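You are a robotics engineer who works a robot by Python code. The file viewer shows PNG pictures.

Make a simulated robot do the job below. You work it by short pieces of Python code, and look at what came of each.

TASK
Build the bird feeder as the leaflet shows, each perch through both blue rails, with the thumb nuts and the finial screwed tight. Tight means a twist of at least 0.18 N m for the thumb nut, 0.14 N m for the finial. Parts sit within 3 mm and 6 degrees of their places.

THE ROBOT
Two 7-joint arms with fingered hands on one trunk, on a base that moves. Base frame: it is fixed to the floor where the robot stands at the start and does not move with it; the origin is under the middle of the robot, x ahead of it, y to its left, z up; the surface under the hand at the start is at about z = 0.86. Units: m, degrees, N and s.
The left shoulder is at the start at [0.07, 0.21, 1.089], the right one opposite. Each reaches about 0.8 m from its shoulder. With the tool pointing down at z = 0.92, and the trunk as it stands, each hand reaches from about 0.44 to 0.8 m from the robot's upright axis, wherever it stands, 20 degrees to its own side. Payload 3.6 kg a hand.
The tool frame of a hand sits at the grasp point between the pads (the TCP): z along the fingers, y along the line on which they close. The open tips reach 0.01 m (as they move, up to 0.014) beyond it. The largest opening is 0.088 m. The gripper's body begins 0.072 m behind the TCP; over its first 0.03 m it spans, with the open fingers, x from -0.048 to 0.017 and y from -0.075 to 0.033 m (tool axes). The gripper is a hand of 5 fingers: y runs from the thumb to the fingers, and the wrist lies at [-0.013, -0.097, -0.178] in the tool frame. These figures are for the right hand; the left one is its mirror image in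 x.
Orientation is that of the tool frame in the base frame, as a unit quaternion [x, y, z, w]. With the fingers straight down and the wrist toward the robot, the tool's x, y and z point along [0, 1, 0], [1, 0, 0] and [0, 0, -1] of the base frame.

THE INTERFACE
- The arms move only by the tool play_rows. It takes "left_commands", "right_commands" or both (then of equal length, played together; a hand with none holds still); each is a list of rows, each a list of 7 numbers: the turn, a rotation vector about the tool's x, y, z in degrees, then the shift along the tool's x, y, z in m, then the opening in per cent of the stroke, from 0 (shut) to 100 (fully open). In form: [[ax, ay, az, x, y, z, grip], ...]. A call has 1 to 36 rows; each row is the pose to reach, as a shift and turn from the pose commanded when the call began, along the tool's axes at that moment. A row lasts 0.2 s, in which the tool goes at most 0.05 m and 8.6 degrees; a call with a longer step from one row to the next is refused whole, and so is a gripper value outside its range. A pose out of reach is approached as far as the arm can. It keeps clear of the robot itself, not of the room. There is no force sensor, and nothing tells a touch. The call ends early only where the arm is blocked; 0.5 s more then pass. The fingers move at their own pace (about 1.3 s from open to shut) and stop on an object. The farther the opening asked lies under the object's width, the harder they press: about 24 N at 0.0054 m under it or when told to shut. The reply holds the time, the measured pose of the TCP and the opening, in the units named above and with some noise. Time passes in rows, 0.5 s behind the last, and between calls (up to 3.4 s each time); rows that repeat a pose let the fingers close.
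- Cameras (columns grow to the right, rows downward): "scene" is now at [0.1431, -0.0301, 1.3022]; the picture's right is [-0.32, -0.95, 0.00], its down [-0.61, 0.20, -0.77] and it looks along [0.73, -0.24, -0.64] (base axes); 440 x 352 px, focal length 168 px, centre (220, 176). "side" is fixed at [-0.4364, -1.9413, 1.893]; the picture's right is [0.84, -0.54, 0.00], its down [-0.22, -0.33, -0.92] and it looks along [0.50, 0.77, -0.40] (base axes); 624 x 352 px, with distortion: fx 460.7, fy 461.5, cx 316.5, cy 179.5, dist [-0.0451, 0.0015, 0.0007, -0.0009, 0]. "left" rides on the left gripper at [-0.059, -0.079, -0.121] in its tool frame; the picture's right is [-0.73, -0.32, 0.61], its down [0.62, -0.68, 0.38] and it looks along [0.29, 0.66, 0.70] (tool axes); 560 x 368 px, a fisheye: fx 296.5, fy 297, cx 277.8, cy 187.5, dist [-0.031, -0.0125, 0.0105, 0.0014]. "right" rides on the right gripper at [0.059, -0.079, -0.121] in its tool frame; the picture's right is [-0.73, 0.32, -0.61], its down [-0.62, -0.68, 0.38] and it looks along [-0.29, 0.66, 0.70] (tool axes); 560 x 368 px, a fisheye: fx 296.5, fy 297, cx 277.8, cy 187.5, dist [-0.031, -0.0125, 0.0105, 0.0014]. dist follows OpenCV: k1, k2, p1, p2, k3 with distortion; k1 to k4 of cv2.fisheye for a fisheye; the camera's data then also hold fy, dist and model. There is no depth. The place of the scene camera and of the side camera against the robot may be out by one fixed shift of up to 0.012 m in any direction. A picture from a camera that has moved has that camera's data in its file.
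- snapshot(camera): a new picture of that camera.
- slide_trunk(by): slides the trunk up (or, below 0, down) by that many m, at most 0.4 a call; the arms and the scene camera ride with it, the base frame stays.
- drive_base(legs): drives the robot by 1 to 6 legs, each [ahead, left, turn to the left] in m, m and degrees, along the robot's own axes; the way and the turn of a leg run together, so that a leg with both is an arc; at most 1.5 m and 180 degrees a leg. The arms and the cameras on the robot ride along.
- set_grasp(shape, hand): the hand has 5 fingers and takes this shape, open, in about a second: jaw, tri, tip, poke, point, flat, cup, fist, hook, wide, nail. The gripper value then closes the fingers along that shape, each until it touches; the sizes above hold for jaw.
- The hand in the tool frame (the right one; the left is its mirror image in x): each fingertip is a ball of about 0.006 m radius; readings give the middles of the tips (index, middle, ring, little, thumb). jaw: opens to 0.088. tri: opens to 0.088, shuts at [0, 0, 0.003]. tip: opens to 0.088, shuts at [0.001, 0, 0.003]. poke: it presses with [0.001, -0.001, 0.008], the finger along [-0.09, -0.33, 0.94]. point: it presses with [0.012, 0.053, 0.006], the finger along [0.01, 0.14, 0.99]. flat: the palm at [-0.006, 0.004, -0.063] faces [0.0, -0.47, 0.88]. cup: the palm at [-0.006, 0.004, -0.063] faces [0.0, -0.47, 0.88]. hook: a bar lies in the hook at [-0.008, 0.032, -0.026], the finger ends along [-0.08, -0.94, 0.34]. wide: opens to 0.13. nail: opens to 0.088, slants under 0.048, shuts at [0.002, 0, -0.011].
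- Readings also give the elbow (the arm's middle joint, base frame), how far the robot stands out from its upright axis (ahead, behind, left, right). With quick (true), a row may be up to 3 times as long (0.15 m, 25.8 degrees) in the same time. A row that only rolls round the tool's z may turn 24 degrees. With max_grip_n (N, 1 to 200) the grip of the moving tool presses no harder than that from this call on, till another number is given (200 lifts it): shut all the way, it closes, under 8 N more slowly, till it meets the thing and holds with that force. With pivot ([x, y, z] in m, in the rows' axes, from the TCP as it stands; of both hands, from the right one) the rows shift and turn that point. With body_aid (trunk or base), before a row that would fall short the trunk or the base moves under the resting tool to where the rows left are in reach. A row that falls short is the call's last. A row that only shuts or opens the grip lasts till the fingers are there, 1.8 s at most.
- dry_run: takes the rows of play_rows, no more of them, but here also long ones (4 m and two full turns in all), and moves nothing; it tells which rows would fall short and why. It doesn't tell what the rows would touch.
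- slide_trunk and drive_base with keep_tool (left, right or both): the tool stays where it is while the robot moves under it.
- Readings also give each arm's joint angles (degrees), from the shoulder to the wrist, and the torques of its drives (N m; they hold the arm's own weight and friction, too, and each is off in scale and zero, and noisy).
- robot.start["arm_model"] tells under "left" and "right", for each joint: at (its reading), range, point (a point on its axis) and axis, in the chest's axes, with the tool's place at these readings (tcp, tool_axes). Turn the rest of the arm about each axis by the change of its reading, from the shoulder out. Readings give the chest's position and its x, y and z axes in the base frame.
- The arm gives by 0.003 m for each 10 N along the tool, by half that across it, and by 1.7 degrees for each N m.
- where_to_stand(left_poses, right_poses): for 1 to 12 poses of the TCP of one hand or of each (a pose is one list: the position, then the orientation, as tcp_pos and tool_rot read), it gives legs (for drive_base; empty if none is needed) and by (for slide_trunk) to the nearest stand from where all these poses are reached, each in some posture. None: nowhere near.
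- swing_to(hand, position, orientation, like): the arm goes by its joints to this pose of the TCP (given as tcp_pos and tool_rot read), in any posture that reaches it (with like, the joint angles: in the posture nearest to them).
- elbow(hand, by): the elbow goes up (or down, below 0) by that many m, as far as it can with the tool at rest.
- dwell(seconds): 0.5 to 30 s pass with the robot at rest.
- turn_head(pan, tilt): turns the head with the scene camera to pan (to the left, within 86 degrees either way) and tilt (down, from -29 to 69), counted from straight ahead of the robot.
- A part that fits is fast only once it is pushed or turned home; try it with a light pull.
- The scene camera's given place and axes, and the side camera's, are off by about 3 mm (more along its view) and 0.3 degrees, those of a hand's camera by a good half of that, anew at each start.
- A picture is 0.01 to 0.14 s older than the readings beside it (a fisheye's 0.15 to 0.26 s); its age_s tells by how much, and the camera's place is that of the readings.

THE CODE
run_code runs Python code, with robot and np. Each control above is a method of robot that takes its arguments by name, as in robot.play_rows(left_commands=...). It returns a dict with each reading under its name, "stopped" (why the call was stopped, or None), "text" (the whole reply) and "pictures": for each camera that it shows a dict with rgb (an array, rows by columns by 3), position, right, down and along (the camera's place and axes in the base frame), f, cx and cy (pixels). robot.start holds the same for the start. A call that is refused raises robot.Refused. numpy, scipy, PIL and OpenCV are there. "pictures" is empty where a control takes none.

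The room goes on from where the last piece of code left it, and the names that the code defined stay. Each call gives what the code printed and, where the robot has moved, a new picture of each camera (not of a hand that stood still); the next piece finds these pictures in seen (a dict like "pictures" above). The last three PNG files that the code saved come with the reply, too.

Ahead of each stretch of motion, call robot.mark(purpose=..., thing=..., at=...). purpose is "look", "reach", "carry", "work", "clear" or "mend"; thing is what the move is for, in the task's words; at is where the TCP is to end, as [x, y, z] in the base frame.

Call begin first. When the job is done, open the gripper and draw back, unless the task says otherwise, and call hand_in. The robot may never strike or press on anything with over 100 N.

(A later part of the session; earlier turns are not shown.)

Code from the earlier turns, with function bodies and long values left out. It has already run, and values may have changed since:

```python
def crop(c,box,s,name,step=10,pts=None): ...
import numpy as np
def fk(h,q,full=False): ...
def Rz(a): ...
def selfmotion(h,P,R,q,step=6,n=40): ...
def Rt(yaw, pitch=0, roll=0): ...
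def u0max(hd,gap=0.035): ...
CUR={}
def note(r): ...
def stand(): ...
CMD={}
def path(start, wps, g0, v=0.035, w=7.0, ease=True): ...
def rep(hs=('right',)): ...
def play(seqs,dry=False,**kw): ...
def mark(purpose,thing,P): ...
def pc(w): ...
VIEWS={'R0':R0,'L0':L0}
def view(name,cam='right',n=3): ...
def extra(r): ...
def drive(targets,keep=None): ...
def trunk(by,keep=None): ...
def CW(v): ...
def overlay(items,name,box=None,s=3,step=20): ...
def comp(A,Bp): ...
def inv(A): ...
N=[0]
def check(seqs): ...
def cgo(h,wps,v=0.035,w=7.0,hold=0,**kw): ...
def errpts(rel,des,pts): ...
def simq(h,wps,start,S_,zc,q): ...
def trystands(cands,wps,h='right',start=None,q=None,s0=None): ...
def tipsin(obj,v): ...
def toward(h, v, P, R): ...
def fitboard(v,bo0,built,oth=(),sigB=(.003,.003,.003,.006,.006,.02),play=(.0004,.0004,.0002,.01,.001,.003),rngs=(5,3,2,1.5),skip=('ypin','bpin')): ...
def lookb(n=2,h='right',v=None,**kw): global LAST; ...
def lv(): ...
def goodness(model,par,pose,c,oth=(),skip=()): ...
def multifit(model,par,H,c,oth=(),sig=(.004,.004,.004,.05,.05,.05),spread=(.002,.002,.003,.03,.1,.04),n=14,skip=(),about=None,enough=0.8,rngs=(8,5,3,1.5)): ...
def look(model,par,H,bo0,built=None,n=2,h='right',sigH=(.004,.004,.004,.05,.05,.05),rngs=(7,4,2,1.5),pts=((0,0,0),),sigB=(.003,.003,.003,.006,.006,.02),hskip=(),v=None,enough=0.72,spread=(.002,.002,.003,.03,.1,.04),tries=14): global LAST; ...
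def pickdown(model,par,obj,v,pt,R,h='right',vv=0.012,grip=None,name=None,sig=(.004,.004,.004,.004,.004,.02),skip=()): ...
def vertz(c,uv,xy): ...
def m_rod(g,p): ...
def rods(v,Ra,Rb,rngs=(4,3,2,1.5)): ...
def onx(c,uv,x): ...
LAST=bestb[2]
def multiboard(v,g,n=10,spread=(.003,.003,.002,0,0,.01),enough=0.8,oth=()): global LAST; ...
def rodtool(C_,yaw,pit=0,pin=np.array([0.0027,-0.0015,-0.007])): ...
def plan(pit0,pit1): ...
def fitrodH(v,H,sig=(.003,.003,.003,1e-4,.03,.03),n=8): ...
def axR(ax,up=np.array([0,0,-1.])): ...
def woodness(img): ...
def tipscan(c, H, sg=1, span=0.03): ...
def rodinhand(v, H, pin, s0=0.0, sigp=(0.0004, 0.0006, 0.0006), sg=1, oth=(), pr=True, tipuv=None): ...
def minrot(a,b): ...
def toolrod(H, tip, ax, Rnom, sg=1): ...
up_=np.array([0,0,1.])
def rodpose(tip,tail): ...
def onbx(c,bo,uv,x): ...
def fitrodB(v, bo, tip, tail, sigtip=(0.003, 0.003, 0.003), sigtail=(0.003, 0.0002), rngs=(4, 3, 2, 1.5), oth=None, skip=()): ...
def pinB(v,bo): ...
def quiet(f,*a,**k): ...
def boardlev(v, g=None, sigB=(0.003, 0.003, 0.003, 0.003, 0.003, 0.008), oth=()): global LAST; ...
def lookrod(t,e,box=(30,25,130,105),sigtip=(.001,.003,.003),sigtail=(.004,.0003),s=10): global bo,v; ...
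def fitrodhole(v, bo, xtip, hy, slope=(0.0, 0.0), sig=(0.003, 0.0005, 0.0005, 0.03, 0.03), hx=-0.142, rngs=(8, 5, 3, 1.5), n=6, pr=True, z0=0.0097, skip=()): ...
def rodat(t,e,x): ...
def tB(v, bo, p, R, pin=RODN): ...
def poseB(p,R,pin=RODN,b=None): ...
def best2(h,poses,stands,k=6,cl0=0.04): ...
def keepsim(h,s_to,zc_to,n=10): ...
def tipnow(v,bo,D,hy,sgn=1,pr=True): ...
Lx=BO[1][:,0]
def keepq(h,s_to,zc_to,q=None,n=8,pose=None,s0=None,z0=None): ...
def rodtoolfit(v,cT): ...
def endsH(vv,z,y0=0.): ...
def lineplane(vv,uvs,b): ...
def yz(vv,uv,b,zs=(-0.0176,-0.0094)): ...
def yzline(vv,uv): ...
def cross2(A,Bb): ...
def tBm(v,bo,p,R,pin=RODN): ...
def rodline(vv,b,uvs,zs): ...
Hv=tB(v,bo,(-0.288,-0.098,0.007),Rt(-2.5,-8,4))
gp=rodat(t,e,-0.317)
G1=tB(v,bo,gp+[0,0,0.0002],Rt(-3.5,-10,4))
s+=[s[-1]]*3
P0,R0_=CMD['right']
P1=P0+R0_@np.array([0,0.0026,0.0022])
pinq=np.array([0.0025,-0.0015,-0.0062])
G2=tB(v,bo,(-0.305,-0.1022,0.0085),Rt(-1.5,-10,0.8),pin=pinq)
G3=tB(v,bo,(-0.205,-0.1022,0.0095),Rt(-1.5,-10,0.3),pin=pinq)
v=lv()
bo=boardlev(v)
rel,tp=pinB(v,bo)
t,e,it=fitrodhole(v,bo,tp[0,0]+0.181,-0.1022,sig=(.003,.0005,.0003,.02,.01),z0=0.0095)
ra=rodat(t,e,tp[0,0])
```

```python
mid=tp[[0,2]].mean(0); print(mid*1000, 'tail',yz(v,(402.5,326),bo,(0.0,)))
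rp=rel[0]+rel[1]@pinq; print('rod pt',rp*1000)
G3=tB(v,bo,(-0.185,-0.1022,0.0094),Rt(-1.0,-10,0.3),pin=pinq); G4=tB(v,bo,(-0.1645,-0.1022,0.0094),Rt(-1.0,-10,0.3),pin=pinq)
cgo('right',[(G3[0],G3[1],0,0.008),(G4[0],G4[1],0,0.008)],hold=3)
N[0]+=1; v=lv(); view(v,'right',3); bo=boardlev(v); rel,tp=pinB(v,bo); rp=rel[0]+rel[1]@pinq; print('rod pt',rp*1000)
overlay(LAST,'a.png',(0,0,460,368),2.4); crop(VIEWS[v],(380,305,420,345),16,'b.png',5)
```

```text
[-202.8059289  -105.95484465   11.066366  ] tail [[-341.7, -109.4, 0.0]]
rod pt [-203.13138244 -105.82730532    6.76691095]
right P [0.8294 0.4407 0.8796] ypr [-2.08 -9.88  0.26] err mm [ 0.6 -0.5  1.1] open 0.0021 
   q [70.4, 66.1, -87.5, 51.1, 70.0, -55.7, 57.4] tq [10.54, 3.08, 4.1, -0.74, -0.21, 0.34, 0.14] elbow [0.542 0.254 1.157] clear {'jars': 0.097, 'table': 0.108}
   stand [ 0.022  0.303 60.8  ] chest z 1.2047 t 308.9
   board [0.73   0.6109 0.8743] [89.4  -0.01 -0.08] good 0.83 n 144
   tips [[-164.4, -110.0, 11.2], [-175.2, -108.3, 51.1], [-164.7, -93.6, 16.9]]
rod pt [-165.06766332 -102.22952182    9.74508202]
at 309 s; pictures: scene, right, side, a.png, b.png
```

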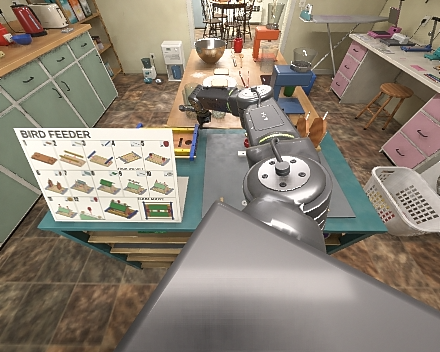

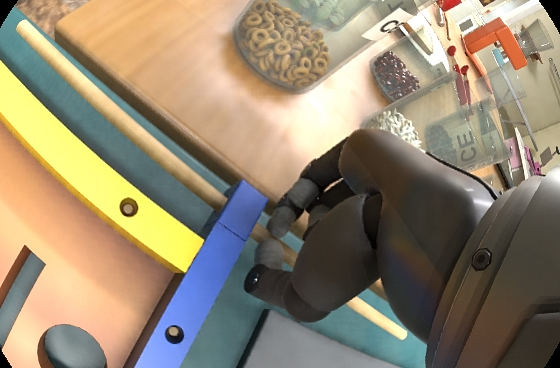

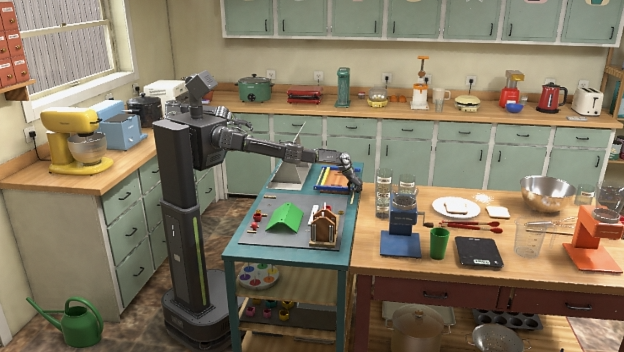

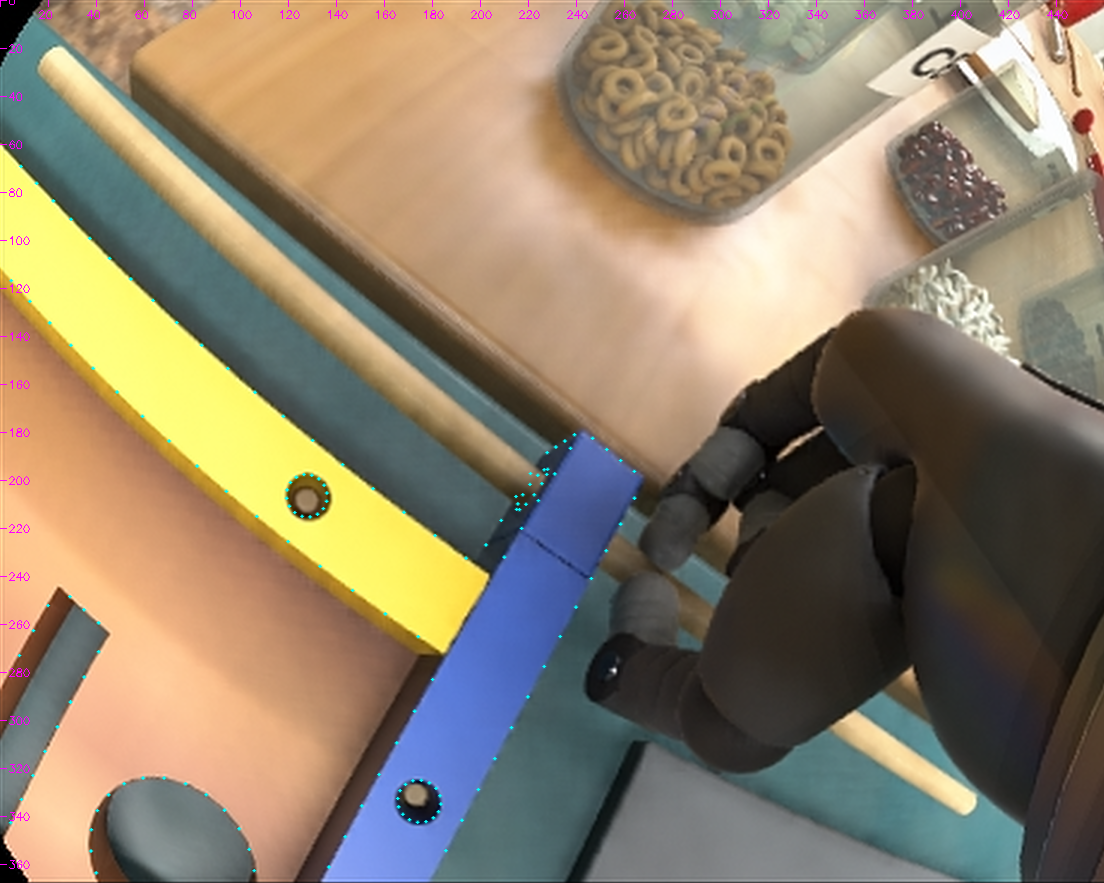

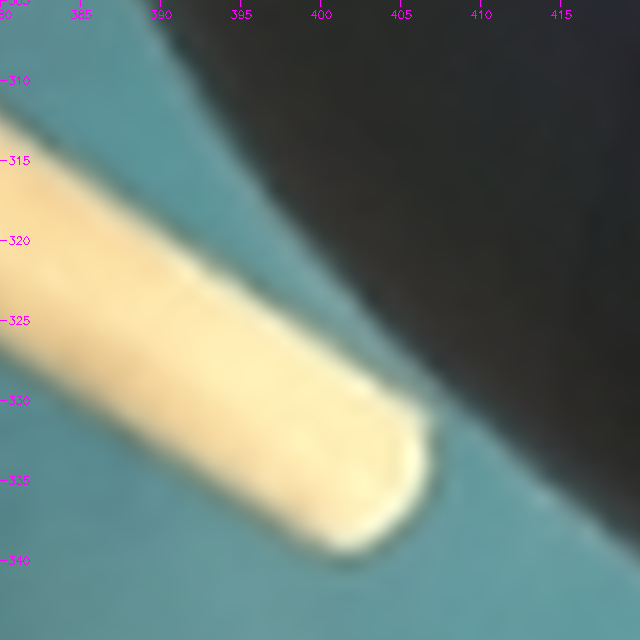

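```python
t,e,it=fitrodhole(v,bo,0.017,-0.1022,sig=(.003,.0005,.0003,.02,.01),z0=0.0095)
c=CW(v); H=it[0][2]
for sg in(1,-1):
    a=H[1][:,0]*sg; n=c['position']-H[0]; n-=a*(n@a); n/=np.linalg.norm(n); uv,s_=tipscan(c,(H[0]+n*0.0032,H[1]),sg,0.015); print(sg,uv.round(1),comp(inv(bo),(H[0]+a*s_,np.eye(3)))[0]*1000)
ST=[(u0max(hd)-0.006,v0,hd,zc) for hd in(80,85,90) for v0 in(0.5,0.56,0.62) for zc in(1.2,1.25)]
o=best2('right',[poseB((x,-0.102,0.01),Rt(0,-24)) for x in(-0.07,0.075)],ST,6)
```

```text
v78 tip [  18.9 -103.9   12.2] tail [-301.   -99.     7.3] in hole [0.8 0.3] slopes deg [-0.89  0.87] sd [1.2 0.1 0.2] [0.17 0.39] good 0.89
1 [18.7 22.4] [  18.71694067 -103.93916646   12.20663423]
-1 [405.8 336.5] [-301.6073214   -98.95972537    7.3350539 ]
[ 0.068  0.56  85.     1.2  ]
      1.3
      e0.55 m20 c5[-5..6] [51, 111, -117, 58, 144, -38, 10]
      e0.55 m23 c5[-5..5] [1, 104, -67, 59, 141, -39, 28]
[ 0.079  0.5   90.     1.2  ]
      1.3
      e0.54 m23 c6[-3..6] [49, 113, -116, 63, 141, -36, 18]
      e0.55 m22 c5[-5..5] [0, 104, -67, 59, 142, -39, 33]
[ 0.058  0.56  80.     1.25 ]
      1.3
      e0.57 m20 c6[-6..6] [63, 99, -127, 49, 142, -38, 11]
      e0.57 m23 c5[4..6] [76, 88, -124, 47, 118, -46, 35]
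[ 0.079  0.56  90.     1.2  ]
      1.3
      e0.55 m22 c5[-5..6] [63, 118, -125, 59, 138, -39, 11]
      e0.54 m22 c6[-6..6] [25, 107, -93, 62, 142, -37, 27]
[ 0.068  0.5   85.     1.25 ]
      1.3
      e0.56 m25 c6[-5..6] [59, 102, -122, 55, 137, -36, 20]
      e0.57 m23 c5[5..6] [75, 88, -124, 47, 117, -46, 39]
[ 0.079  0.5   90.     1.25 ]
      1.1
      e0.55 m18 c5[-5..6] [97, 119, -129, 57, 99, -49, 30]
      e0.56 m31 c7[-4..7] [13, 95, -76, 52, 133, -39, 35]
at 309 s; pictures: none, as the robot has not moved
```

```python
BO=(np.array([0.7302,0.6104,0.8756]),Rz(89.25)); Lx=BO[1][:,0]; Sx=-BO[1][:,1]
RF_=Rt(0,-24); S3=(0.066,0.53,85.)
P0,R0_=CMD['right']; zc=CUR['chest position'][2]; q0=np.array(CUR['right_joint angles'])
lift=(np.array([0.815,0.455,0.945]),Rt(-1,-20))
w=[(P0+[0,-0.004,0.025],R0_,None,0.012),(lift[0],lift[1],None)]
r=simq('right',w,CMD['right'],stand(),zc,q0); print(r)
for dz in(0.05,0.09):
    ph=(lift[0]+[0,0,dz],lift[1]); S0=stand()
    cp=np.array([S0[0],S0[1],zc+dz]); cR=Rz(S0[2])
    qs=selfmotion('right',cR.T@(ph[0]-cp),cR.T@ph[1],r[0],step=15,n=8)
    for q in qs[::2]:
        el=fk('right',q,True)[2][3]@cR.T+cp
        k=keepq('right',S3,zc+dz,q=q,pose=ph,z0=zc+dz,n=14)
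        g0=poseB((-0.07,-0.102,0.01),RF_); g1=poseB((0.075,-0.102,0.01),RF_)
        hv=(g0[0]+[0,0,dz+zc-1.25+0.02],g0[1])
        a=simq('right',[(hv[0],hv[1],None)],ph,S3,zc+dz,k[0]); b=simq('right',[(g0[0],g0[1],None),(g1[0],g1[1],None)],(g0[0]+[0,0,0.02],g0[1]),S3,1.25,a[0])
        print(dz,q.round(0).astype(int).tolist(),el.round(2),'keep',k[1:],'hover',a[1:],'push',b[0].round(0).astype(int).tolist(),b[1:])
```

```text
(array([ 79.06784428,  62.24845198, -84.07009492,  41.89934885,  77.6217415 , -71.28650862,  43.77589214]), 10, 0.094, 'jars', 0.0001)
0.05 [64, 59, -49, 42, 57, -79, 40] [0.54 0.28 1.19] keep (np.float64(0.12), np.float64(21.0), np.float64(0.0001)) hover (26, 0.06, 'jars', 0.0001) push [54, 91, -105, 49, 119, -44, 37] (18, 0.058, 'leaf', 0.0001)
0.05 [74, 62, -72, 42, 71, -74, 43] [0.54 0.28 1.22] keep (np.float64(0.12), np.float64(18.0), np.float64(0.0001)) hover (21, 0.06, 'jars', 0.0002) push [79, 92, -127, 49, 117, -45, 38] (13, 0.057, 'leaf', 0.0001)
0.05 [85, 62, -96, 42, 84, -69, 44] [0.55 0.28 1.24] keep (np.float64(0.095), np.float64(14.0), np.float64(0.0001)) hover (18, 0.045, 'leaf', 0.0001) push [100, 93, -146, 49, 114, -46, 38] (1, 0.032, 'leaf', 0.0001)
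0.05 [95, 61, -119, 42, 99, -63, 44] [0.55 0.29 1.26] keep (np.float64(0.055), np.float64(6.0), np.float64(0.0001)) hover (7, 0.0, 'leaf', 0.0001) push [157, 115, -146, 49, 59, -71, 37] (1, -0.017, 'leaf', 0.0001)
0.05 [103, 57, -142, 42, 115, -57, 42] [0.54 0.3  1.28] keep (np.float64(0.041), np.float64(1.0), np.float64(0.0001)) hover (3, -0.014, 'leaf', 0.0001) push [157, 115, -146, 49, 59, -71, 36] (1, -0.026, 'leaf', 0.0001)
0.09 [64, 59, -49, 42, 57, -79, 40] [0.54 0.28 1.23] keep (np.float64(0.148), np.float64(21.0), np.float64(0.0001)) hover (26, 0.072, 'jars', 0.0001) push [54, 91, -105, 49, 119, -44, 37] (18, 0.058, 'leaf', 0.0001)
0.09 [74, 62, -72, 42, 71, -74, 43] [0.54 0.28 1.26] keep (np.float64(0.148), np.float64(18.0), np.float64(0.0001)) hover (21, 0.072, 'jars', 0.0002) push [79, 92, -127, 49, 117, -45, 38] (13, 0.057, 'leaf', 0.0001)
0.09 [85, 62, -96, 42, 84, -69, 44] [0.55 0.28 1.28] keep (np.float64(0.131), np.float64(14.0), np.float64(0.0001)) hover (18, 0.072, 'jars', 0.0001) push [100, 93, -146, 49, 114, -46, 38] (1, 0.032, 'leaf', 0.0001)
0.09 [95, 61, -119, 42, 99, -63, 44] [0.55 0.29 1.3 ] keep (np.float64(0.087), np.float64(6.0), np.float64(0.0001)) hover (7, 0.038, 'leaf', 0.0001) push [157, 115, -146, 49, 59, -71, 37] (1, -0.017, 'leaf', 0.0001)
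0.09 [103, 57, -142, 42, 115, -57, 42] [0.54 0.3  1.32] keep (np.float64(0.07), np.float64(1.0), np.float64(0.0001)) hover (3, 0.024, 'leaf', 0.0001) push [157, 115, -146, 49, 59, -71, 36] (1, -0.026, 'leaf', 0.0001)
at 309 s; pictures: none, as the robot has not moved
```

```python
mark('reach','perch (between the rails)',poseB((-0.07,-0.102,0.01),RF_)[0])
s=[(P0,R0_,pc(0.018))]*5+path(CMD['right'],w,pc(0.018))
assert check({'right':s}); play({'right':s})
trunk(0.05)
k=keepq('right',S3,CUR['chest position'][2],n=14); print(k)
g0=poseB((-0.07,-0.102,0.01),RF_); g1=poseB((0.075,-0.102,0.01),RF_)
print(simq('right',[(g0[0]+[0,0,0.03],g0[1],None),(g0[0],g0[1],None),(g1[0],g1[1],None)],CMD['right'],S3,CUR['chest position'][2],k[0]))
```

```text
right P [0.8155 0.4534 0.946 ] ypr [ -0.86 -19.86   0.37] err mm [ 0.5 -1.6  1. ] open 0.0177 
   q [78.3, 64.4, -82.4, 45.9, 76.4, -71.6, 45.5] tq [11.94, 2.26, 3.75, 0.22, -0.22, 0.14, 0.1] elbow [0.545 0.267 1.176] clear {'jars': 0.097}
   stand [ 0.022  0.303 60.8  ] chest z 1.2047 t 312.5
right P [0.8154 0.4529 0.9955] ypr [ -1.1  -19.92   0.23] err mm [0. 0. 0.] open 0.0177 
   q [79.0, 64.3, -83.5, 45.7, 77.0, -71.5, 45.4] tq [12.0, 1.64, 4.06, -0.65, -0.12, 0.14, 0.06] elbow [0.548 0.266 1.229] clear {}
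   stand [ 0.022  0.303 60.8  ] chest z 1.2538 t 313.8
(array([  76.16220844,  131.17069111, -105.79980753,   69.17748298,  101.95022449,  -53.36947894,   22.79385284]), np.float64(0.111), np.float64(16.0), np.float64(0.0))
(array([  96.0938306 ,   91.49418882, -145.09825604,   48.69467123,  117.40916606,  -44.65612013,   37.32617007]), 2, 0.052, 'leaf', 0.0002)
at 314 s; pictures: scene, right, left, side
```

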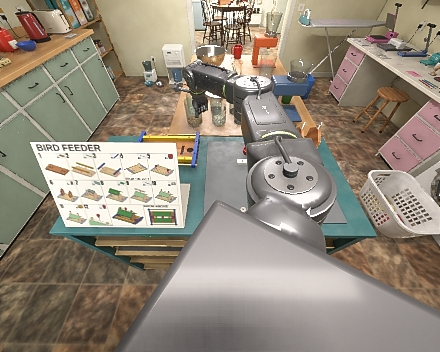

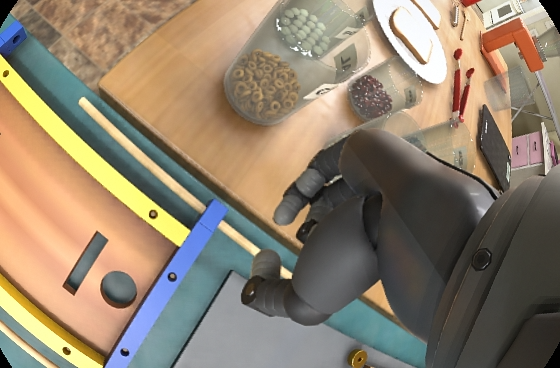

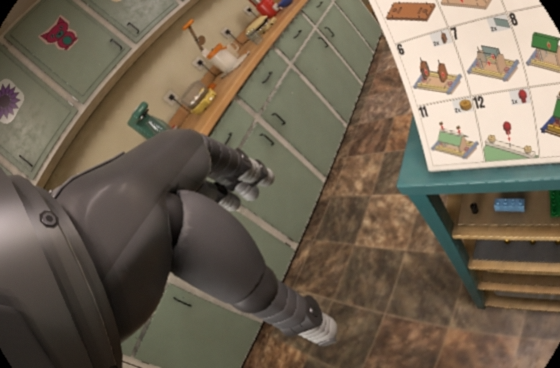

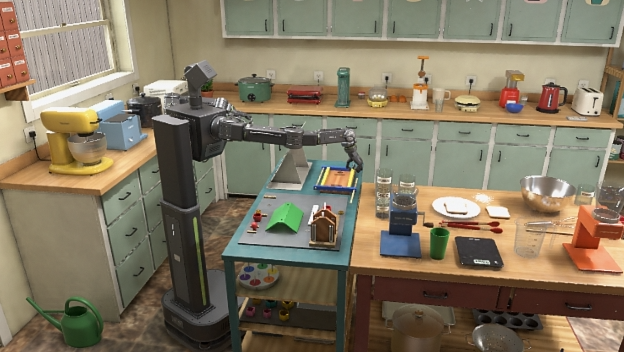

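```python
drive([S3],keep='right')
q=np.array(CUR['right_joint angles']); zc=CUR['chest position'][2]
print(simq('right',[(g0[0]+[0,0,0.03],g0[1],None),(g0[0],g0[1],None),(g1[0],g1[1],None)],CMD['right'],stand(),zc,q))
N[0]+=1; v=lv(); view(v,'right',3); bo=boardlev(v)
t,e,it=fitrodhole(v,bo,0.019,-0.1022,sig=(.003,.0005,.0003,.02,.003),z0=0.0092); overlay(it+LAST,'a.png',(0,0,460,368),2.4)
```

```text
left P [-0.0451  1.075   1.0954] ypr [68.95 15.    0.08] err mm [0. 0. 0.] open 0.0878 
   q [91.2, 61.5, -94.8, 124.5, 43.2, -55.8, 63.8] tq [12.37, -0.8, 8.03, -0.1, -0.46, 0.3, 0.11] elbow [-0.368  0.817  1.259] clear {}
right P [0.8151 0.4391 0.9942] ypr [ -1.51 -19.87   0.26] err mm [0. 0. 0.] open 0.0177 
   q [79.9, 132.2, -105.1, 70.0, 98.0, -55.3, 23.2] tq [-5.89, 2.39, 4.84, -1.88, -0.12, 0.24, 0.18] elbow [0.509 0.364 1.284] clear {'leaf': 0.11}
   stand [ 0.068  0.526 83.7  ] chest z 1.2567 t 319.2
(array([  95.52130413,   88.9026526 , -146.        ,   49.23280354,  118.35731518,  -43.79219096,   38.55983643]), 1, 0.053, 'leaf', 0.0002)
   board [0.7297 0.6098 0.8766] [89.17  0.04  0.08] good 0.98 n 302
v79 tip [  17.6 -105.5    9. ] tail [-302.3  -97.6    9.4] in hole [ 0.6 -0. ] slopes deg [-1.41 -0.07] sd [0.4 0.1 0.3] [0.07 0.17] good 0.98
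at 319 s; pictures: scene, right, left, side, a.png
```

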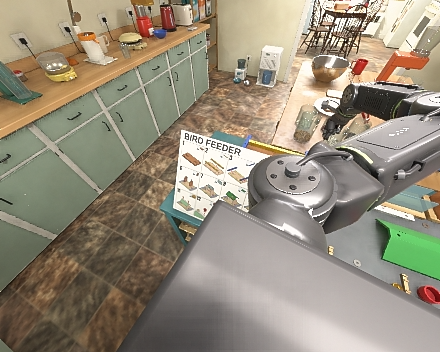

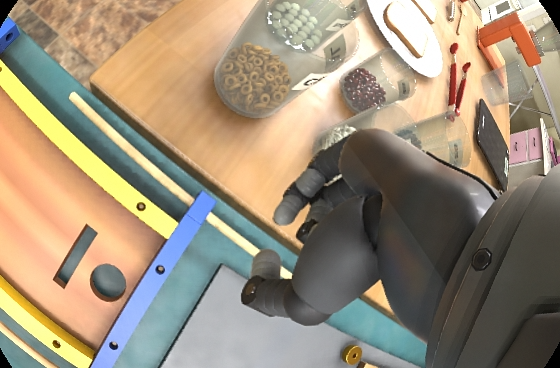

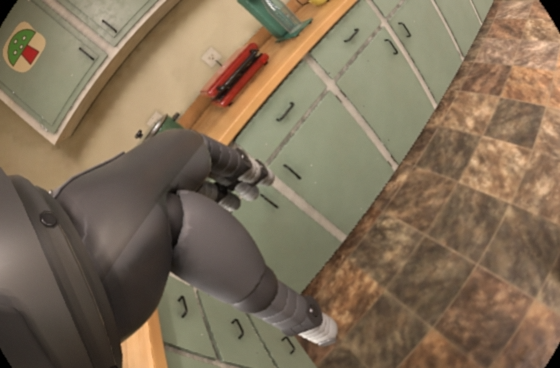

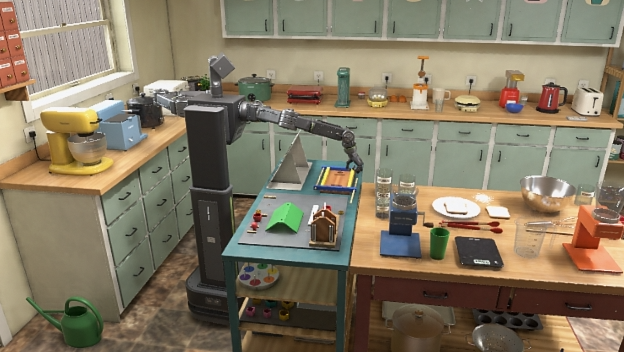

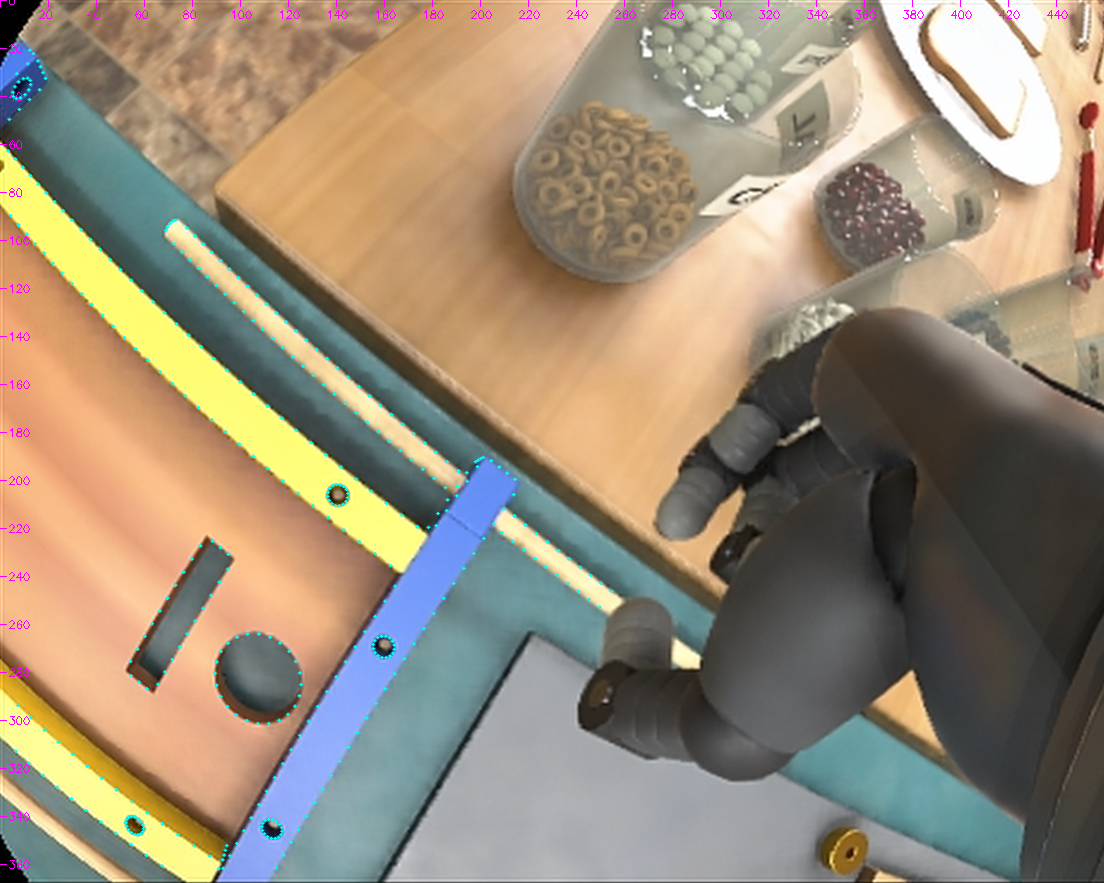

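```python
for pit in(-26,-29):
    RF_=Rt(0,pit); g0=poseB((-0.075,-0.103,0.0095),RF_); g1=poseB((0.07,-0.102,0.01),RF_)
    for z_ in(zc,zc-0.025):
        a=simq('right',[(g0[0]+[0,0,0.03],g0[1],None)],CMD['right'],stand(),z_,q)
        S0=stand(); cp=np.array([S0[0],S0[1],z_]); cR=Rz(S0[2])
        print(pit,round(z_,3),'hover',a[0].round(0),a[1:])
        for qq in selfmotion('right',cR.T@(g0[0]+[0,0,0.03]-cp),cR.T@g0[1],a[0],step=15,n=6)[::2]:
            b=simq('right',[(g0[0],g0[1],None),(g1[0],g1[1],None)],(g0[0]+[0,0,0.03],g0[1]),S0,z_,qq); print('     el z %.3f'%(fk('right',qq,True)[2][3][2]+z_),qq.round(0).astype(int).tolist(),'->',b[0].round(0).astype(int).tolist(),b[1:])
```

```text
-26 1.257 hover [  94.  112. -126.   54.  104.  -53.   26.] (20, 0.055, 'jars', 0.0002)
     el z 1.284 [31, 102, -106, 54, 157, -37, 7] -> [38, 88, -87, 46, 120, -47, 35] (1, 0.053, 'jars', 0.0001)
     el z 1.276 [53, 104, -117, 54, 141, -40, 14] -> [56, 88, -106, 46, 122, -46, 35] (13, 0.053, 'jars', 0.0001)
     el z 1.261 [74, 107, -124, 54, 123, -45, 21] -> [76, 88, -128, 46, 124, -46, 34] (9, 0.053, 'jars', 0.0001)
     el z 1.234 [94, 112, -126, 54, 104, -53, 26] -> [92, 87, -146, 46, 126, -45, 33] (1, 0.048, 'leaf', 0.0002)
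     el z 1.195 [113, 118, -124, 54, 84, -63, 26] -> [169, 119, -146, 46, 50, -76, 32] (1, -0.023, 'leaf', 0.0009)
     el z 1.152 [130, 123, -118, 54, 64, -74, 23] -> [169, 119, -146, 46, 50, -76, 32] (1, -0.023, 'leaf', 0.0009)
-26 1.232 hover [  87.  114. -118.   57.  103.  -56.   27.] (19, 0.045, 'leaf', 0.0001)
     el z 1.280 [25, 106, -100, 57, 157, -38, 7] -> [21, 92, -68, 50, 118, -49, 37] (3, 0.047, 'leaf', 0.0001)
     el z 1.270 [46, 107, -108, 57, 140, -42, 15] -> [44, 92, -89, 50, 116, -49, 37] (19, 0.045, 'leaf', 0.0002)
     el z 1.252 [67, 110, -115, 57, 121, -47, 22] -> [67, 92, -110, 50, 113, -50, 38] (22, 0.043, 'leaf', 0.0002)
     el z 1.223 [87, 114, -118, 57, 103, -56, 27] -> [93, 93, -132, 50, 110, -52, 39] (15, 0.035, 'leaf', 0.0001)
     el z 1.182 [108, 118, -117, 57, 84, -66, 27] -> [110, 94, -146, 50, 106, -53, 39] (1, 0.006, 'leaf', 0.0001)
     el z 1.136 [127, 123, -113, 57, 65, -77, 24] -> [160, 114, -146, 50, 58, -76, 36] (1, -0.032, 'leaf', 0.0001)
-29 1.257 hover [  97.  110. -129.   49.  108.  -57.   21.] (18, 0.048, 'jars', 0.0001)
     el z 1.273 [33, 100, -108, 49, 159, -43, 5] -> [56, 85, -109, 39, 129, -51, 28] (1, 0.046, 'jars', 0.0001)
     el z 1.266 [56, 102, -120, 49, 145, -45, 11] -> [62, 85, -116, 39, 131, -50, 28] (5, 0.046, 'jars', 0.0001)
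     el z 1.252 [77, 105, -128, 49, 128, -50, 17] -> [78, 84, -137, 39, 137, -49, 26] (1, 0.046, 'jars', 0.0002)
     el z 1.228 [97, 110, -129, 49, 108, -57, 21] -> [169, 118, -146, 45, 52, -77, 31] (1, -0.021, 'leaf', 0.0087)
     el z 1.194 [115, 115, -126, 49, 87, -66, 23] -> [169, 118, -146, 45, 52, -77, 31] (1, -0.021, 'leaf', 0.0087)
     el z 1.156 [133, 121, -120, 49, 66, -76, 20] -> [169, 118, -146, 45, 52, -77, 31] (1, -0.021, 'leaf', 0.0087)
-29 1.232 hover [  90.  111. -120.   52.  106.  -59.   23.] (19, 0.041, 'leaf', 0.0001)
     el z 1.269 [26, 103, -100, 52, 159, -44, 5] -> [30, 90, -74, 44, 120, -54, 32] (1, 0.038, 'leaf', 0.0001)
     el z 1.260 [47, 105, -110, 52, 143, -47, 12] -> [49, 90, -94, 44, 120, -54, 32] (14, 0.038, 'leaf', 0.0001)
     el z 1.244 [69, 108, -117, 52, 125, -52, 19] -> [71, 90, -116, 44, 120, -53, 32] (18, 0.038, 'leaf', 0.0001)
     el z 1.218 [90, 111, -120, 52, 106, -59, 23] -> [96, 89, -142, 44, 121, -53, 32] (5, 0.031, 'leaf', 0.0002)
     el z 1.181 [110, 116, -119, 52, 87, -69, 24] -> [100, 89, -146, 44, 121, -53, 32] (1, 0.005, 'leaf', 0.0002)
     el z 1.140 [128, 120, -115, 52, 67, -79, 22] -> [169, 115, -146, 45, 53, -80, 31] (1, -0.037, 'leaf', 0.0014)
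at 319 s; pictures: none, as the robot has not moved
```

```python
RF_=Rt(0,-27); g0=poseB((-0.075,-0.103,0.0095),RF_); g1=poseB((0.07,-0.102,0.01),RF_)
S0=stand(); cp=np.array([S0[0],S0[1],zc]); cR=Rz(S0[2]); P,R=CMD['right']
for qq in selfmotion('right',cR.T@(P-cp),cR.T@R,q,step=10,n=6):
    b=simq('right',[(g0[0]+[0,0,0.03],g0[1],None),(g0[0],g0[1],None),(g1[0],g1[1],None)],CMD['right'],S0,zc,qq); print('el z %.3f'%(fk('right',qq,True)[2][3][2]+zc),qq.round(0).astype(int).tolist(),'->',b[0].round(0).astype(int).tolist(),b[1:])
```

```text
el z 1.353 [47, 125, -111, 70, 140, -36, 9] -> [55, 87, -106, 44, 124, -48, 33] (8, 0.051, 'jars', 0.0002)
el z 1.345 [52, 126, -111, 70, 132, -38, 13] -> [62, 87, -113, 44, 125, -47, 32] (14, 0.051, 'jars', 0.0002)
el z 1.336 [57, 127, -110, 70, 125, -40, 16] -> [69, 87, -121, 44, 126, -47, 32] (10, 0.051, 'jars', 0.0001)
el z 1.326 [62, 128, -109, 70, 118, -44, 19] -> [76, 87, -130, 44, 127, -47, 32] (7, 0.051, 'jars', 0.0001)
el z 1.313 [68, 129, -108, 70, 111, -47, 21] -> [84, 86, -140, 44, 129, -46, 31] (6, 0.051, 'jars', 0.0002)
el z 1.298 [74, 130, -107, 70, 104, -51, 23] -> [89, 86, -146, 44, 131, -46, 31] (1, 0.051, 'jars', 0.0002)
el z 1.282 [80, 132, -105, 70, 98, -55, 23] -> [89, 86, -146, 44, 131, -46, 31] (1, 0.047, 'leaf', 0.0002)
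el z 1.263 [86, 132, -104, 70, 91, -60, 24] -> [89, 86, -146, 44, 131, -46, 31] (1, 0.038, 'leaf', 0.0002)
el z 1.244 [92, 133, -102, 70, 85, -64, 24] -> [169, 118, -146, 46, 50, -76, 32] (1, -0.023, 'leaf', 0.0035)
el z 1.224 [98, 134, -100, 70, 79, -69, 23] -> [169, 118, -146, 46, 50, -76, 32] (1, -0.023, 'leaf', 0.0035)
el z 1.204 [104, 135, -98, 70, 73, -73, 22] -> [169, 118, -146, 46, 50, -76, 32] (1, -0.023, 'leaf', 0.0035)
el z 1.185 [111, 135, -95, 70, 67, -77, 21] -> [169, 118, -146, 46, 50, -76, 32] (1, -0.023, 'leaf', 0.0035)
at 319 s; pictures: none, as the robot has not moved
```

```python
r=note(robot.elbow(hand='right',by=0.058)); extra(r); rep(['right'])
gy=rodat(t,e,-0.080); hov=tB(v,bo,gy+[0,0,0.016],RF_)
w=[(hov[0]+[-0.004,-0.02,0.03],Rt(-0.7,-25),None),(hov[0],hov[1],None,0.014)]
b=simq('right',w+[(g0[0],g0[1],None),(g1[0],g1[1],None)],CMD['right'],stand(),CUR['chest position'][2],np.array(CUR['right_joint angles'])); print(b); assert b[2]>0.04
cgo('right',w,hold=4)
N[0]+=1; v=lv(); view(v,'right',3); bo=boardlev(v); rel,tp=pinB(v,bo)
t,e,it=fitrodhole(v,bo,t[0],-0.1022,slope=((t[1]-e[1])/0.32,0),sig=(.003,.0005,.0003,.02,.002),z0=0.0092); print('rod at pinch',rodat(t,e,tp[0,0])*1000); overlay(it+LAST,'a.png',(0,0,460,368),2.4)
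```

```text
right P [0.8152 0.4397 0.9945] ypr [ -1.62 -19.87   0.24] err mm [0.  0.6 0.3] open 0.0177 
   q [57.4, 127.6, -110.2, 70.1, 125.2, -40.7, 15.4] tq [-5.08, 7.32, 3.76, -3.13, 0.06, 0.36, 0.08] elbow [0.527 0.404 1.341] clear {}
   stand [ 0.068  0.526 83.7  ] chest z 1.2563 t 320.2
(array([  69.91650924,   87.17434345, -122.38780832,   43.99701747,  125.95653382,  -47.16670987,   31.99425778]), 9, 0.051, 'jars', 0.0001)
right P [0.8307 0.5244 0.8959] ypr [ -0.86 -26.95  -0.32] err mm [2.5 0.8 2.4] open 0.0177 
   q [71.3, 105.1, -129.2, 51.5, 133.9, -43.1, 14.6] tq [-1.61, 5.29, 2.69, -3.69, -0.03, 0.24, 0.15] elbow [0.578 0.481 1.258] clear {'leaf': 0.078, 'jars': 0.051}
   stand [ 0.068  0.526 83.7  ] chest z 1.2564 t 322.7
   board [0.7296 0.6106 0.8751] [89.12 -0.01 -0.03] good 0.81 n 117
   tips [[-81.7, -121.1, 21.7], [-90.7, -118.2, 56.4], [-82.4, -93.3, 36.9]]
v80 tip [  17.7 -105.5    9.6] tail [-302.3  -98.     9.1] in hole [0.4 0.1] slopes deg [-1.34  0.1 ] sd [0.2 0.1 0.3] [0.03 0.11] good 0.94
rod at pinch [ -81.65001233 -103.17441328    9.43047641]
at 323 s; pictures: scene, right, side, a.png
```

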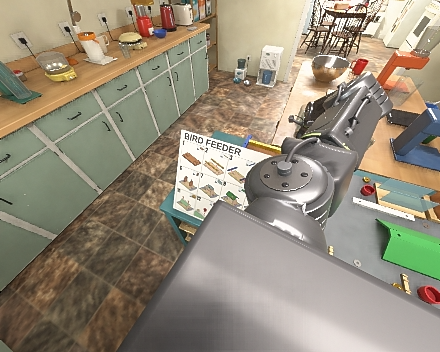

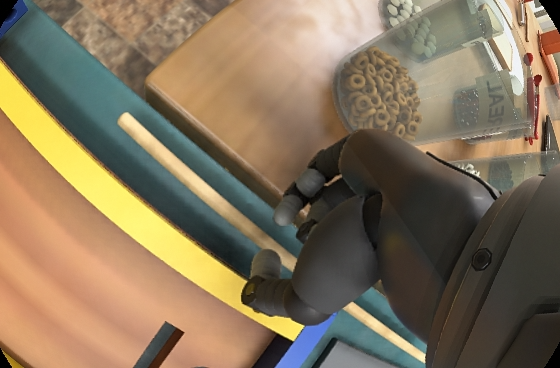

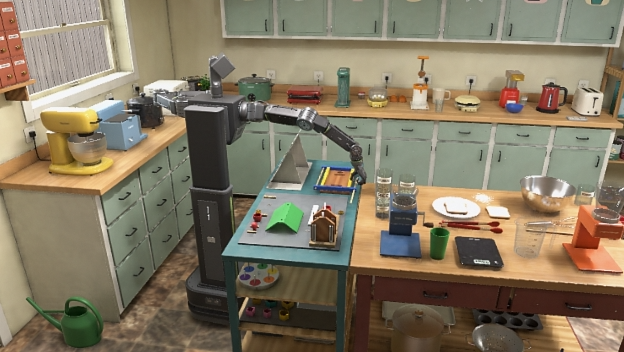

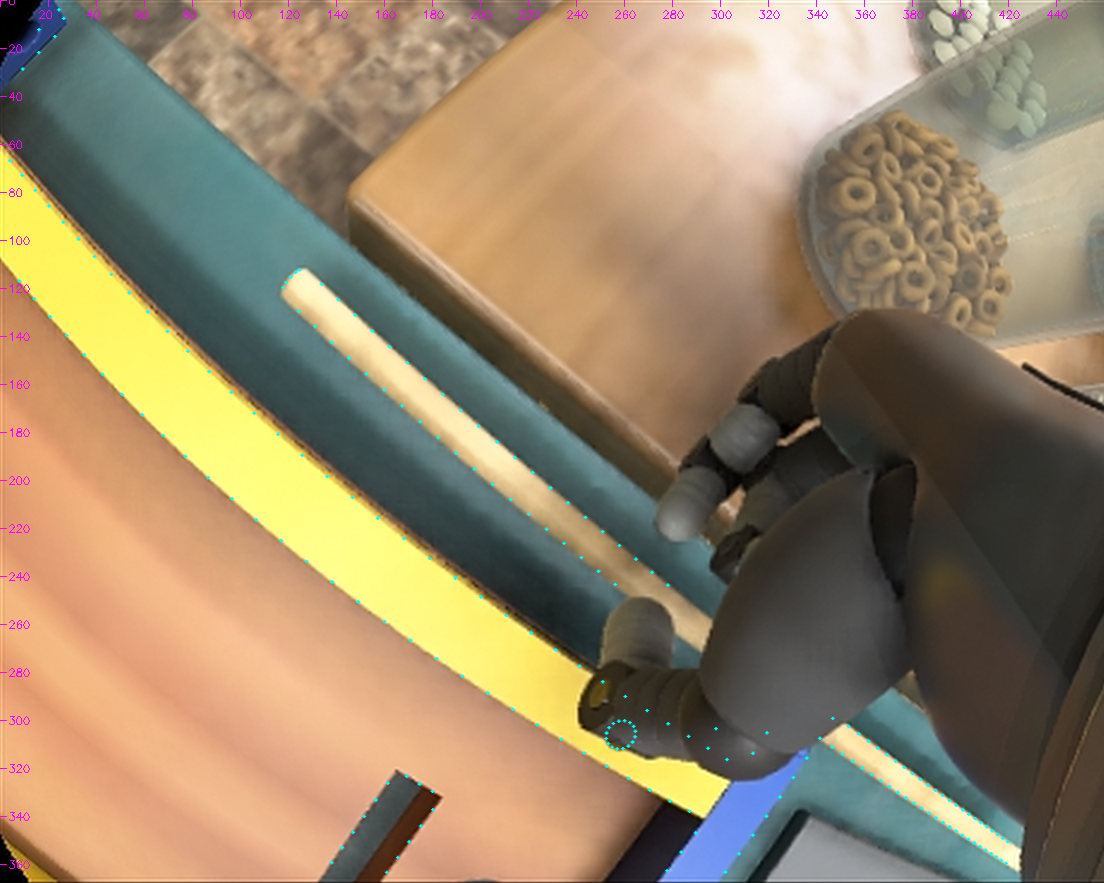

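```python
G1=tB(v,bo,rodat(t,e,-0.090),RF_); print(G1[0]-CMD['right'][0])
s=path(CMD['right'],[(G1[0],G1[1],None,0.007)],pc(0.018)); s+=[s[-1]]*4
assert check({'right':s}); play({'right':s})
N[0]+=1; v=lv(); view(v,'right',3); bo=boardlev(v); rel,tp=pinB(v,bo)
t,e,it=fitrodhole(v,bo,t[0],-0.1022,slope=((t[1]-e[1])/0.32,0),sig=(.003,.0005,.0003,.02,.003),z0=0.0092); ra=rodat(t,e,tp[0,0]); print('rod at pinch',ra*1000,'in tool',(ra-rel[0])@rel[1]*1000); overlay(it+LAST,'a.png',(60,60,440,368),2.8)
```

```text
[-0.00173583 -0.00863332 -0.01703371]
right P [0.8274 0.5167 0.88  ] ypr [ -0.99 -26.83   0.23] err mm [0.9 1.7 3.5] open 0.0177 
   q [76.6, 104.2, -137.8, 50.0, 138.8, -40.8, 11.6] tq [-1.59, 3.71, 2.25, -3.62, 0.02, 0.18, 0.11] elbow [0.578 0.483 1.246] clear {'leaf': 0.071, 'jars': 0.055, 'table': 0.113}
   stand [ 0.068  0.526 83.7  ] chest z 1.2564 t 324.6
   board [0.7289 0.6102 0.877 ] [89.3  -0.14  0.01] good 0.74 n 101
   tips [[-90.1, -118.2, 4.5], [-99.4, -115.2, 39.1], [-90.7, -90.4, 19.6]]
v81 tip [  16.8 -105.1    9.8] tail [-303.1  -97.2    8.8] in hole [1.  0.1] slopes deg [-1.41  0.18] sd [0.3 0.1 0.3] [0.04 0.17] good 0.93
rod at pinch [ -90.13961885 -102.43379086    9.45403774] in tool [ 2.02610851 -0.82450716 -7.35590923]
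at 325 s; pictures: scene, right, side, a.png
```

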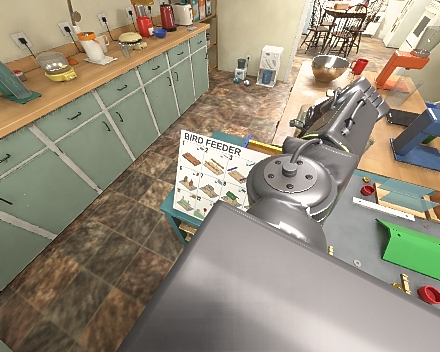

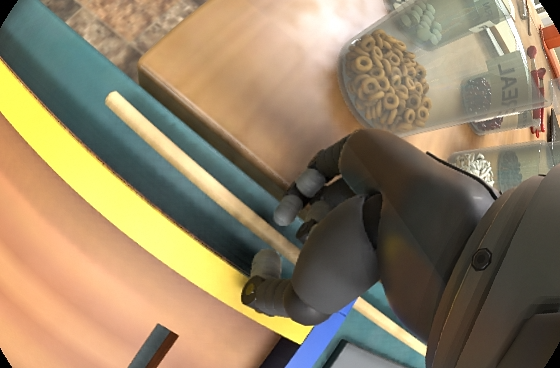

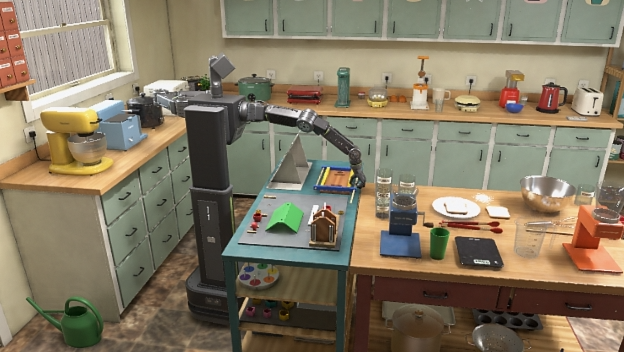

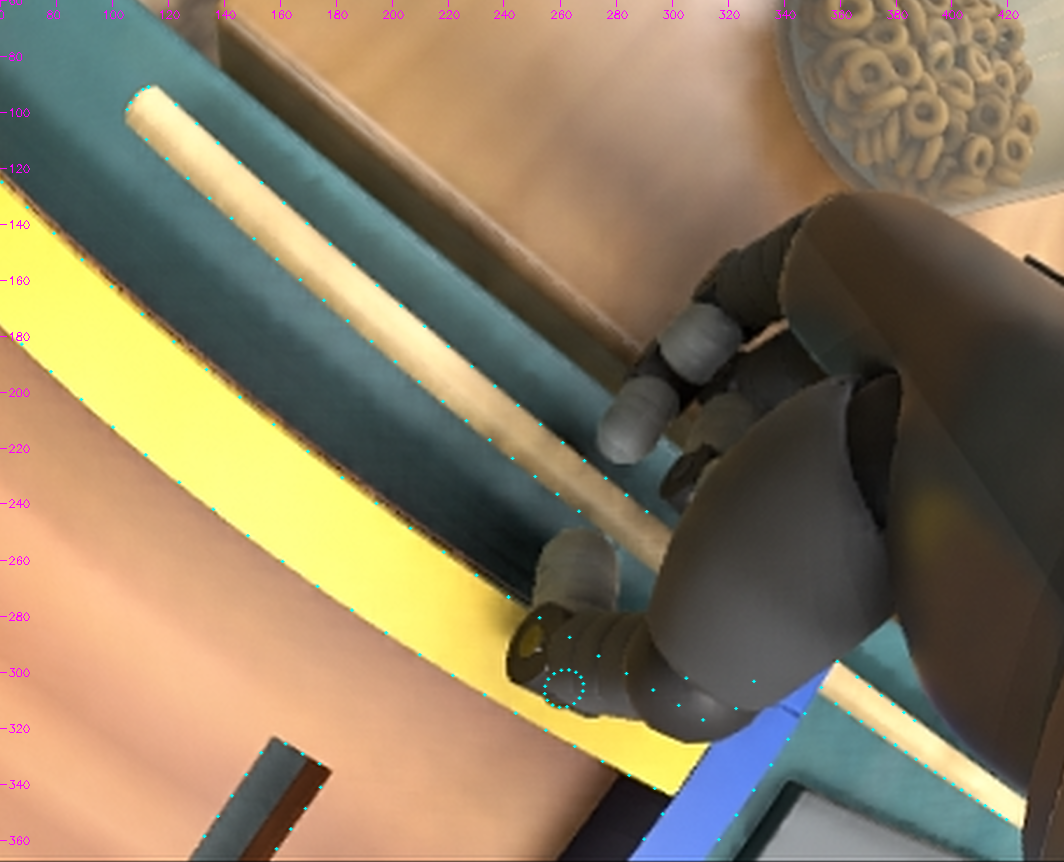

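```python
import glob
import inspect,types
out=[]
for k,f in list(globals().items()):
    if isinstance(f,types.FunctionType) and f.__globals__ is globals():
        try: out.append(k+str(inspect.signature(f))[:150].replace('\n',''))
        except Exception as e: out.append(k)
print('; '.join(out))
```

```text
up(rgb, name, box=None, s=3); proj(c, P); ray(c, uv); onz(c, uv, z); tri(obs); warp(c, P, interp=2); top(c, z, xr, yr, res=0.0005, name=None, grid=0.05); snap(cam, n=1); crop(c, box, s, name, step=10, pts=None); sc(x, y); rc(x, y); lc(x, y); dc(x, y); B(p); T(p); _rm(a, t); m(g, p); fk(h, q, full=False); ik(h, P, R, q0, it=80, mar=1.0, center=0.0); Rz(a); Ry(a); Rx(a); topT(c, z, ur, vr, res=0.0005, name=None, grid=0.05, pts=None); ikall(h, P, R, nphi=24); selfmotion(h, P, R, q, step=6, n=40); armpts(h, q, cp, cR); dleaf(X); dbox(X, lo, hi); clear(h, q, cp, cR); test(h, P, R, stand); Rt(yaw, pitch=0, roll=0); stand(); la(x, y); rb(x, y); rcc(x, y); u0max(hd, gap=0.035); show(h, poses, stand); quat(R); note(r); meas(h); chest(); sync(h=None); ypr(R); path(start, wps, g0, v=0.035, w=7.0, ease=True); torows(start, seq); rep(hs=('right',)); play(seqs, dry=False, **kw); go(h, wps, dry=False, v=0.035, w=7.0, hold=0, **kw); mark(purpose, thing, P); pc(w); view(name, cam='right', n=3); camtool(c); blob(c, uv, r=6, dark=True, ch=None); q26(x, y); ob(name, vw, uv); camT(c); camH(c, h='right'); pnp(c, pts, uvs, P0, R0_, prior=None); eul(R); sim(h, seq, stand_, q0=None, pr=True); lookR(h, along, up=array([0., 0., 1.]), roll=0); leafpt(s, t); info(h, P, R, stand_); arcleg(s0, s1); extra(r); drive(targets, keep=None); trunk(by, keep=None); leafimg(c, name, res=0.0003, s=(-0.02, 1.02), t=(-0.02, 1.02)); baseoutline(z, a=0.215, b=0.21, r=0.08); hitbox(cam, X, lo, hi, sh=0.0006);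 adj(c, m); CW(v); CH(v); toolcam(v); handmask(c); edgesearch(c, uv, nr, rng, thr=7); evalm(model, par, pose, c); visible(model, par, pose, c, others=(), skip=()); mv(pose, x); solve(build, x0, sig, rngs=(5, 3, 2, 1.5), pr=True, skip=()); overlay(items, name, box=None, s=3, step=20); m_board(g, p); m_yel(g, p); inw(v, poseH); build(x); fitshape(model, par, keys, items, sigk=0.002, sigp=(0.004, 0.004, 0.004, 0.04, 0.04, 0.04), rngs=(4, 3, 2, 1.5)); fit1(model, par, pose, c, oth=(), sig=(0.004, 0.004, 0.004, 0.04, 0.04, 0.04), rngs=(5, 3, 2, 1.5), skip=(), pr=True); comp(A, Bp); inv(A); retarget(h, cur, des, base=None); relpr(bo, cur, pts=((0, 0, 0),), name=''); onb(bo, p, yaw=0); level(bo); look(model, par, H, bo0, built=None, n=2, h='right', sigH=(0.004, 0.004, 0.004, 0.05, 0.05, 0.05), rngs=(7, 4, 2, 1.5), pts=((0, 0, 0),), sigB=(0.003, 0.0; lookb(n=2, h='right', v=None, **kw); sp(s); ridepose(pose, s_to, s_from=None); here(); shape(s, h='right'); head(pan, tilt); check(seqs); cgo(h, wps, v=0.035, w=7.0, hold=0, **kw); m_blue(g, p); m_roof(g, p); ridecheck(s_to, q=None, h='right', zc=None); toolfor(H, des); desN(z); errpts(rel, des, pts); servo(model, par, H, cur, bo, p, yaw, pts, zs, tol=0.0008, built=None, v=0.02, h='right', maxit=3, **kw); simq(h, wps, start, S_, zc, q); trystands(cands, wps, h='right', start=None, q=None, s0=None); tipsin(obj, v); toward(h, v, P, R); fitboard(v, bo0, built, oth=(), sigB=(0.003, 0.003, 0.003, 0.006, 0.006, 0.02), play=(0.0004, 0.0004, 0.0002, 0.01, 0.001, 0.003), rngs=(5, 3, 2, 1.5), skip=(; lv(); goodness(model, par, pose, c, oth=(), skip=()); multifit(model, par, H, c, oth=(), sig=(0.004, 0.004, 0.004, 0.05, 0.05, 0.05), spread=(0.002, 0.002, 0.003, 0.03, 0.1, 0.04), n=14, skip=(), about=None, enou; pickdown(model, par, obj, v, pt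, R, h='right', vv=0.012, grip=None, name=None, sig=(0.004, 0.004, 0.004, 0.004, 0.004, 0.02), skip=()); vertz(c, uv, xy); m_rod(g, p); rods(v, Ra, Rb, rngs=(4, 3, 2, 1.5)); onx(c, uv, x); axR(ax, up=array([ 0.,  0., -1.])); multiboard(v, g, n=10, spread=(0.003, 0.003, 0.002, 0, 0, 0.01), enough=0.8, oth=()); rodtool(C_, yaw, pit=0, pin=array([ 0.0027, -0.0015, -0.007 ])); plan(pit0, pit1); fitrodH(v, H, sig=(0.003, 0.003, 0.003, 0.0001, 0.03, 0.03), n=8); woodness(img); tipscan(c, H, sg=1, span=0.03); rodinhand(v, H, pin, s0=0.0, sigp=(0.0004, 0.0006, 0.0006), sg=1, oth=(), pr=True, tipuv=None); minrot(a, b); toolrod(H, tip, ax, Rnom, sg=1); tB(v, bo, p, R, pin=array([ 0.0025, -0.0013, -0.0068])); rodpose(tip, tail); onbx(c, bo, uv, x); fitrodB(v, bo, tip, tail, sigtip=(0.003, 0.003, 0.003), sigtail=(0.003, 0.0002), rngs=(4, 3, 2, 1.5), oth=None, skip=()); pinB(v, bo); quiet(f, *a, **k); boardlev(v, g=None, sigB=(0.003, 0.003, 0.003, 0.003, 0.003, 0.008), oth=()); lookrod(t, e, box=(30, 25, 130, 105), sigtip=(0.001, 0.003, 0.003), sigtail=(0.004, 0.0003), s=10); fitrodhole(v, bo, xtip, hy, slope=(0.0, 0.0), sig=(0.003, 0.0005, 0.0005, 0.03, 0.03), hx=-0.142, rngs=(8, 5, 3, 1.5), n=6, pr=True, z0=0.0097, skip=()); rodat(t, e, x); poseB(p, R, pin=array([ 0.0025, -0.0013, -0.0068]), b=None); best2(h, poses, stands, k=6, cl0=0.04); keepsim(h, s_to, zc_to, n=10); tipnow(v, bo, D, hy, sgn=1, pr=True); keepq(h, s_to, zc_to, q=None, n=8, pose=None, s0=None, z0=None); rodtoolfit(v, cT); endsH(vv, z, y0=0.0); lineplane(vv, uvs, b); yz(vv, uv, b, zs=(-0.0176, -0.0094)); yzline(vv, uv); cross2(A, Bb); tBm(v, bo, p, R, pin=array([ 0.0025, -0.0013, -0.0068])); rodline(vv, b, uvs, zs)
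at 325 s; pictures: none, as the robot has not moved
```

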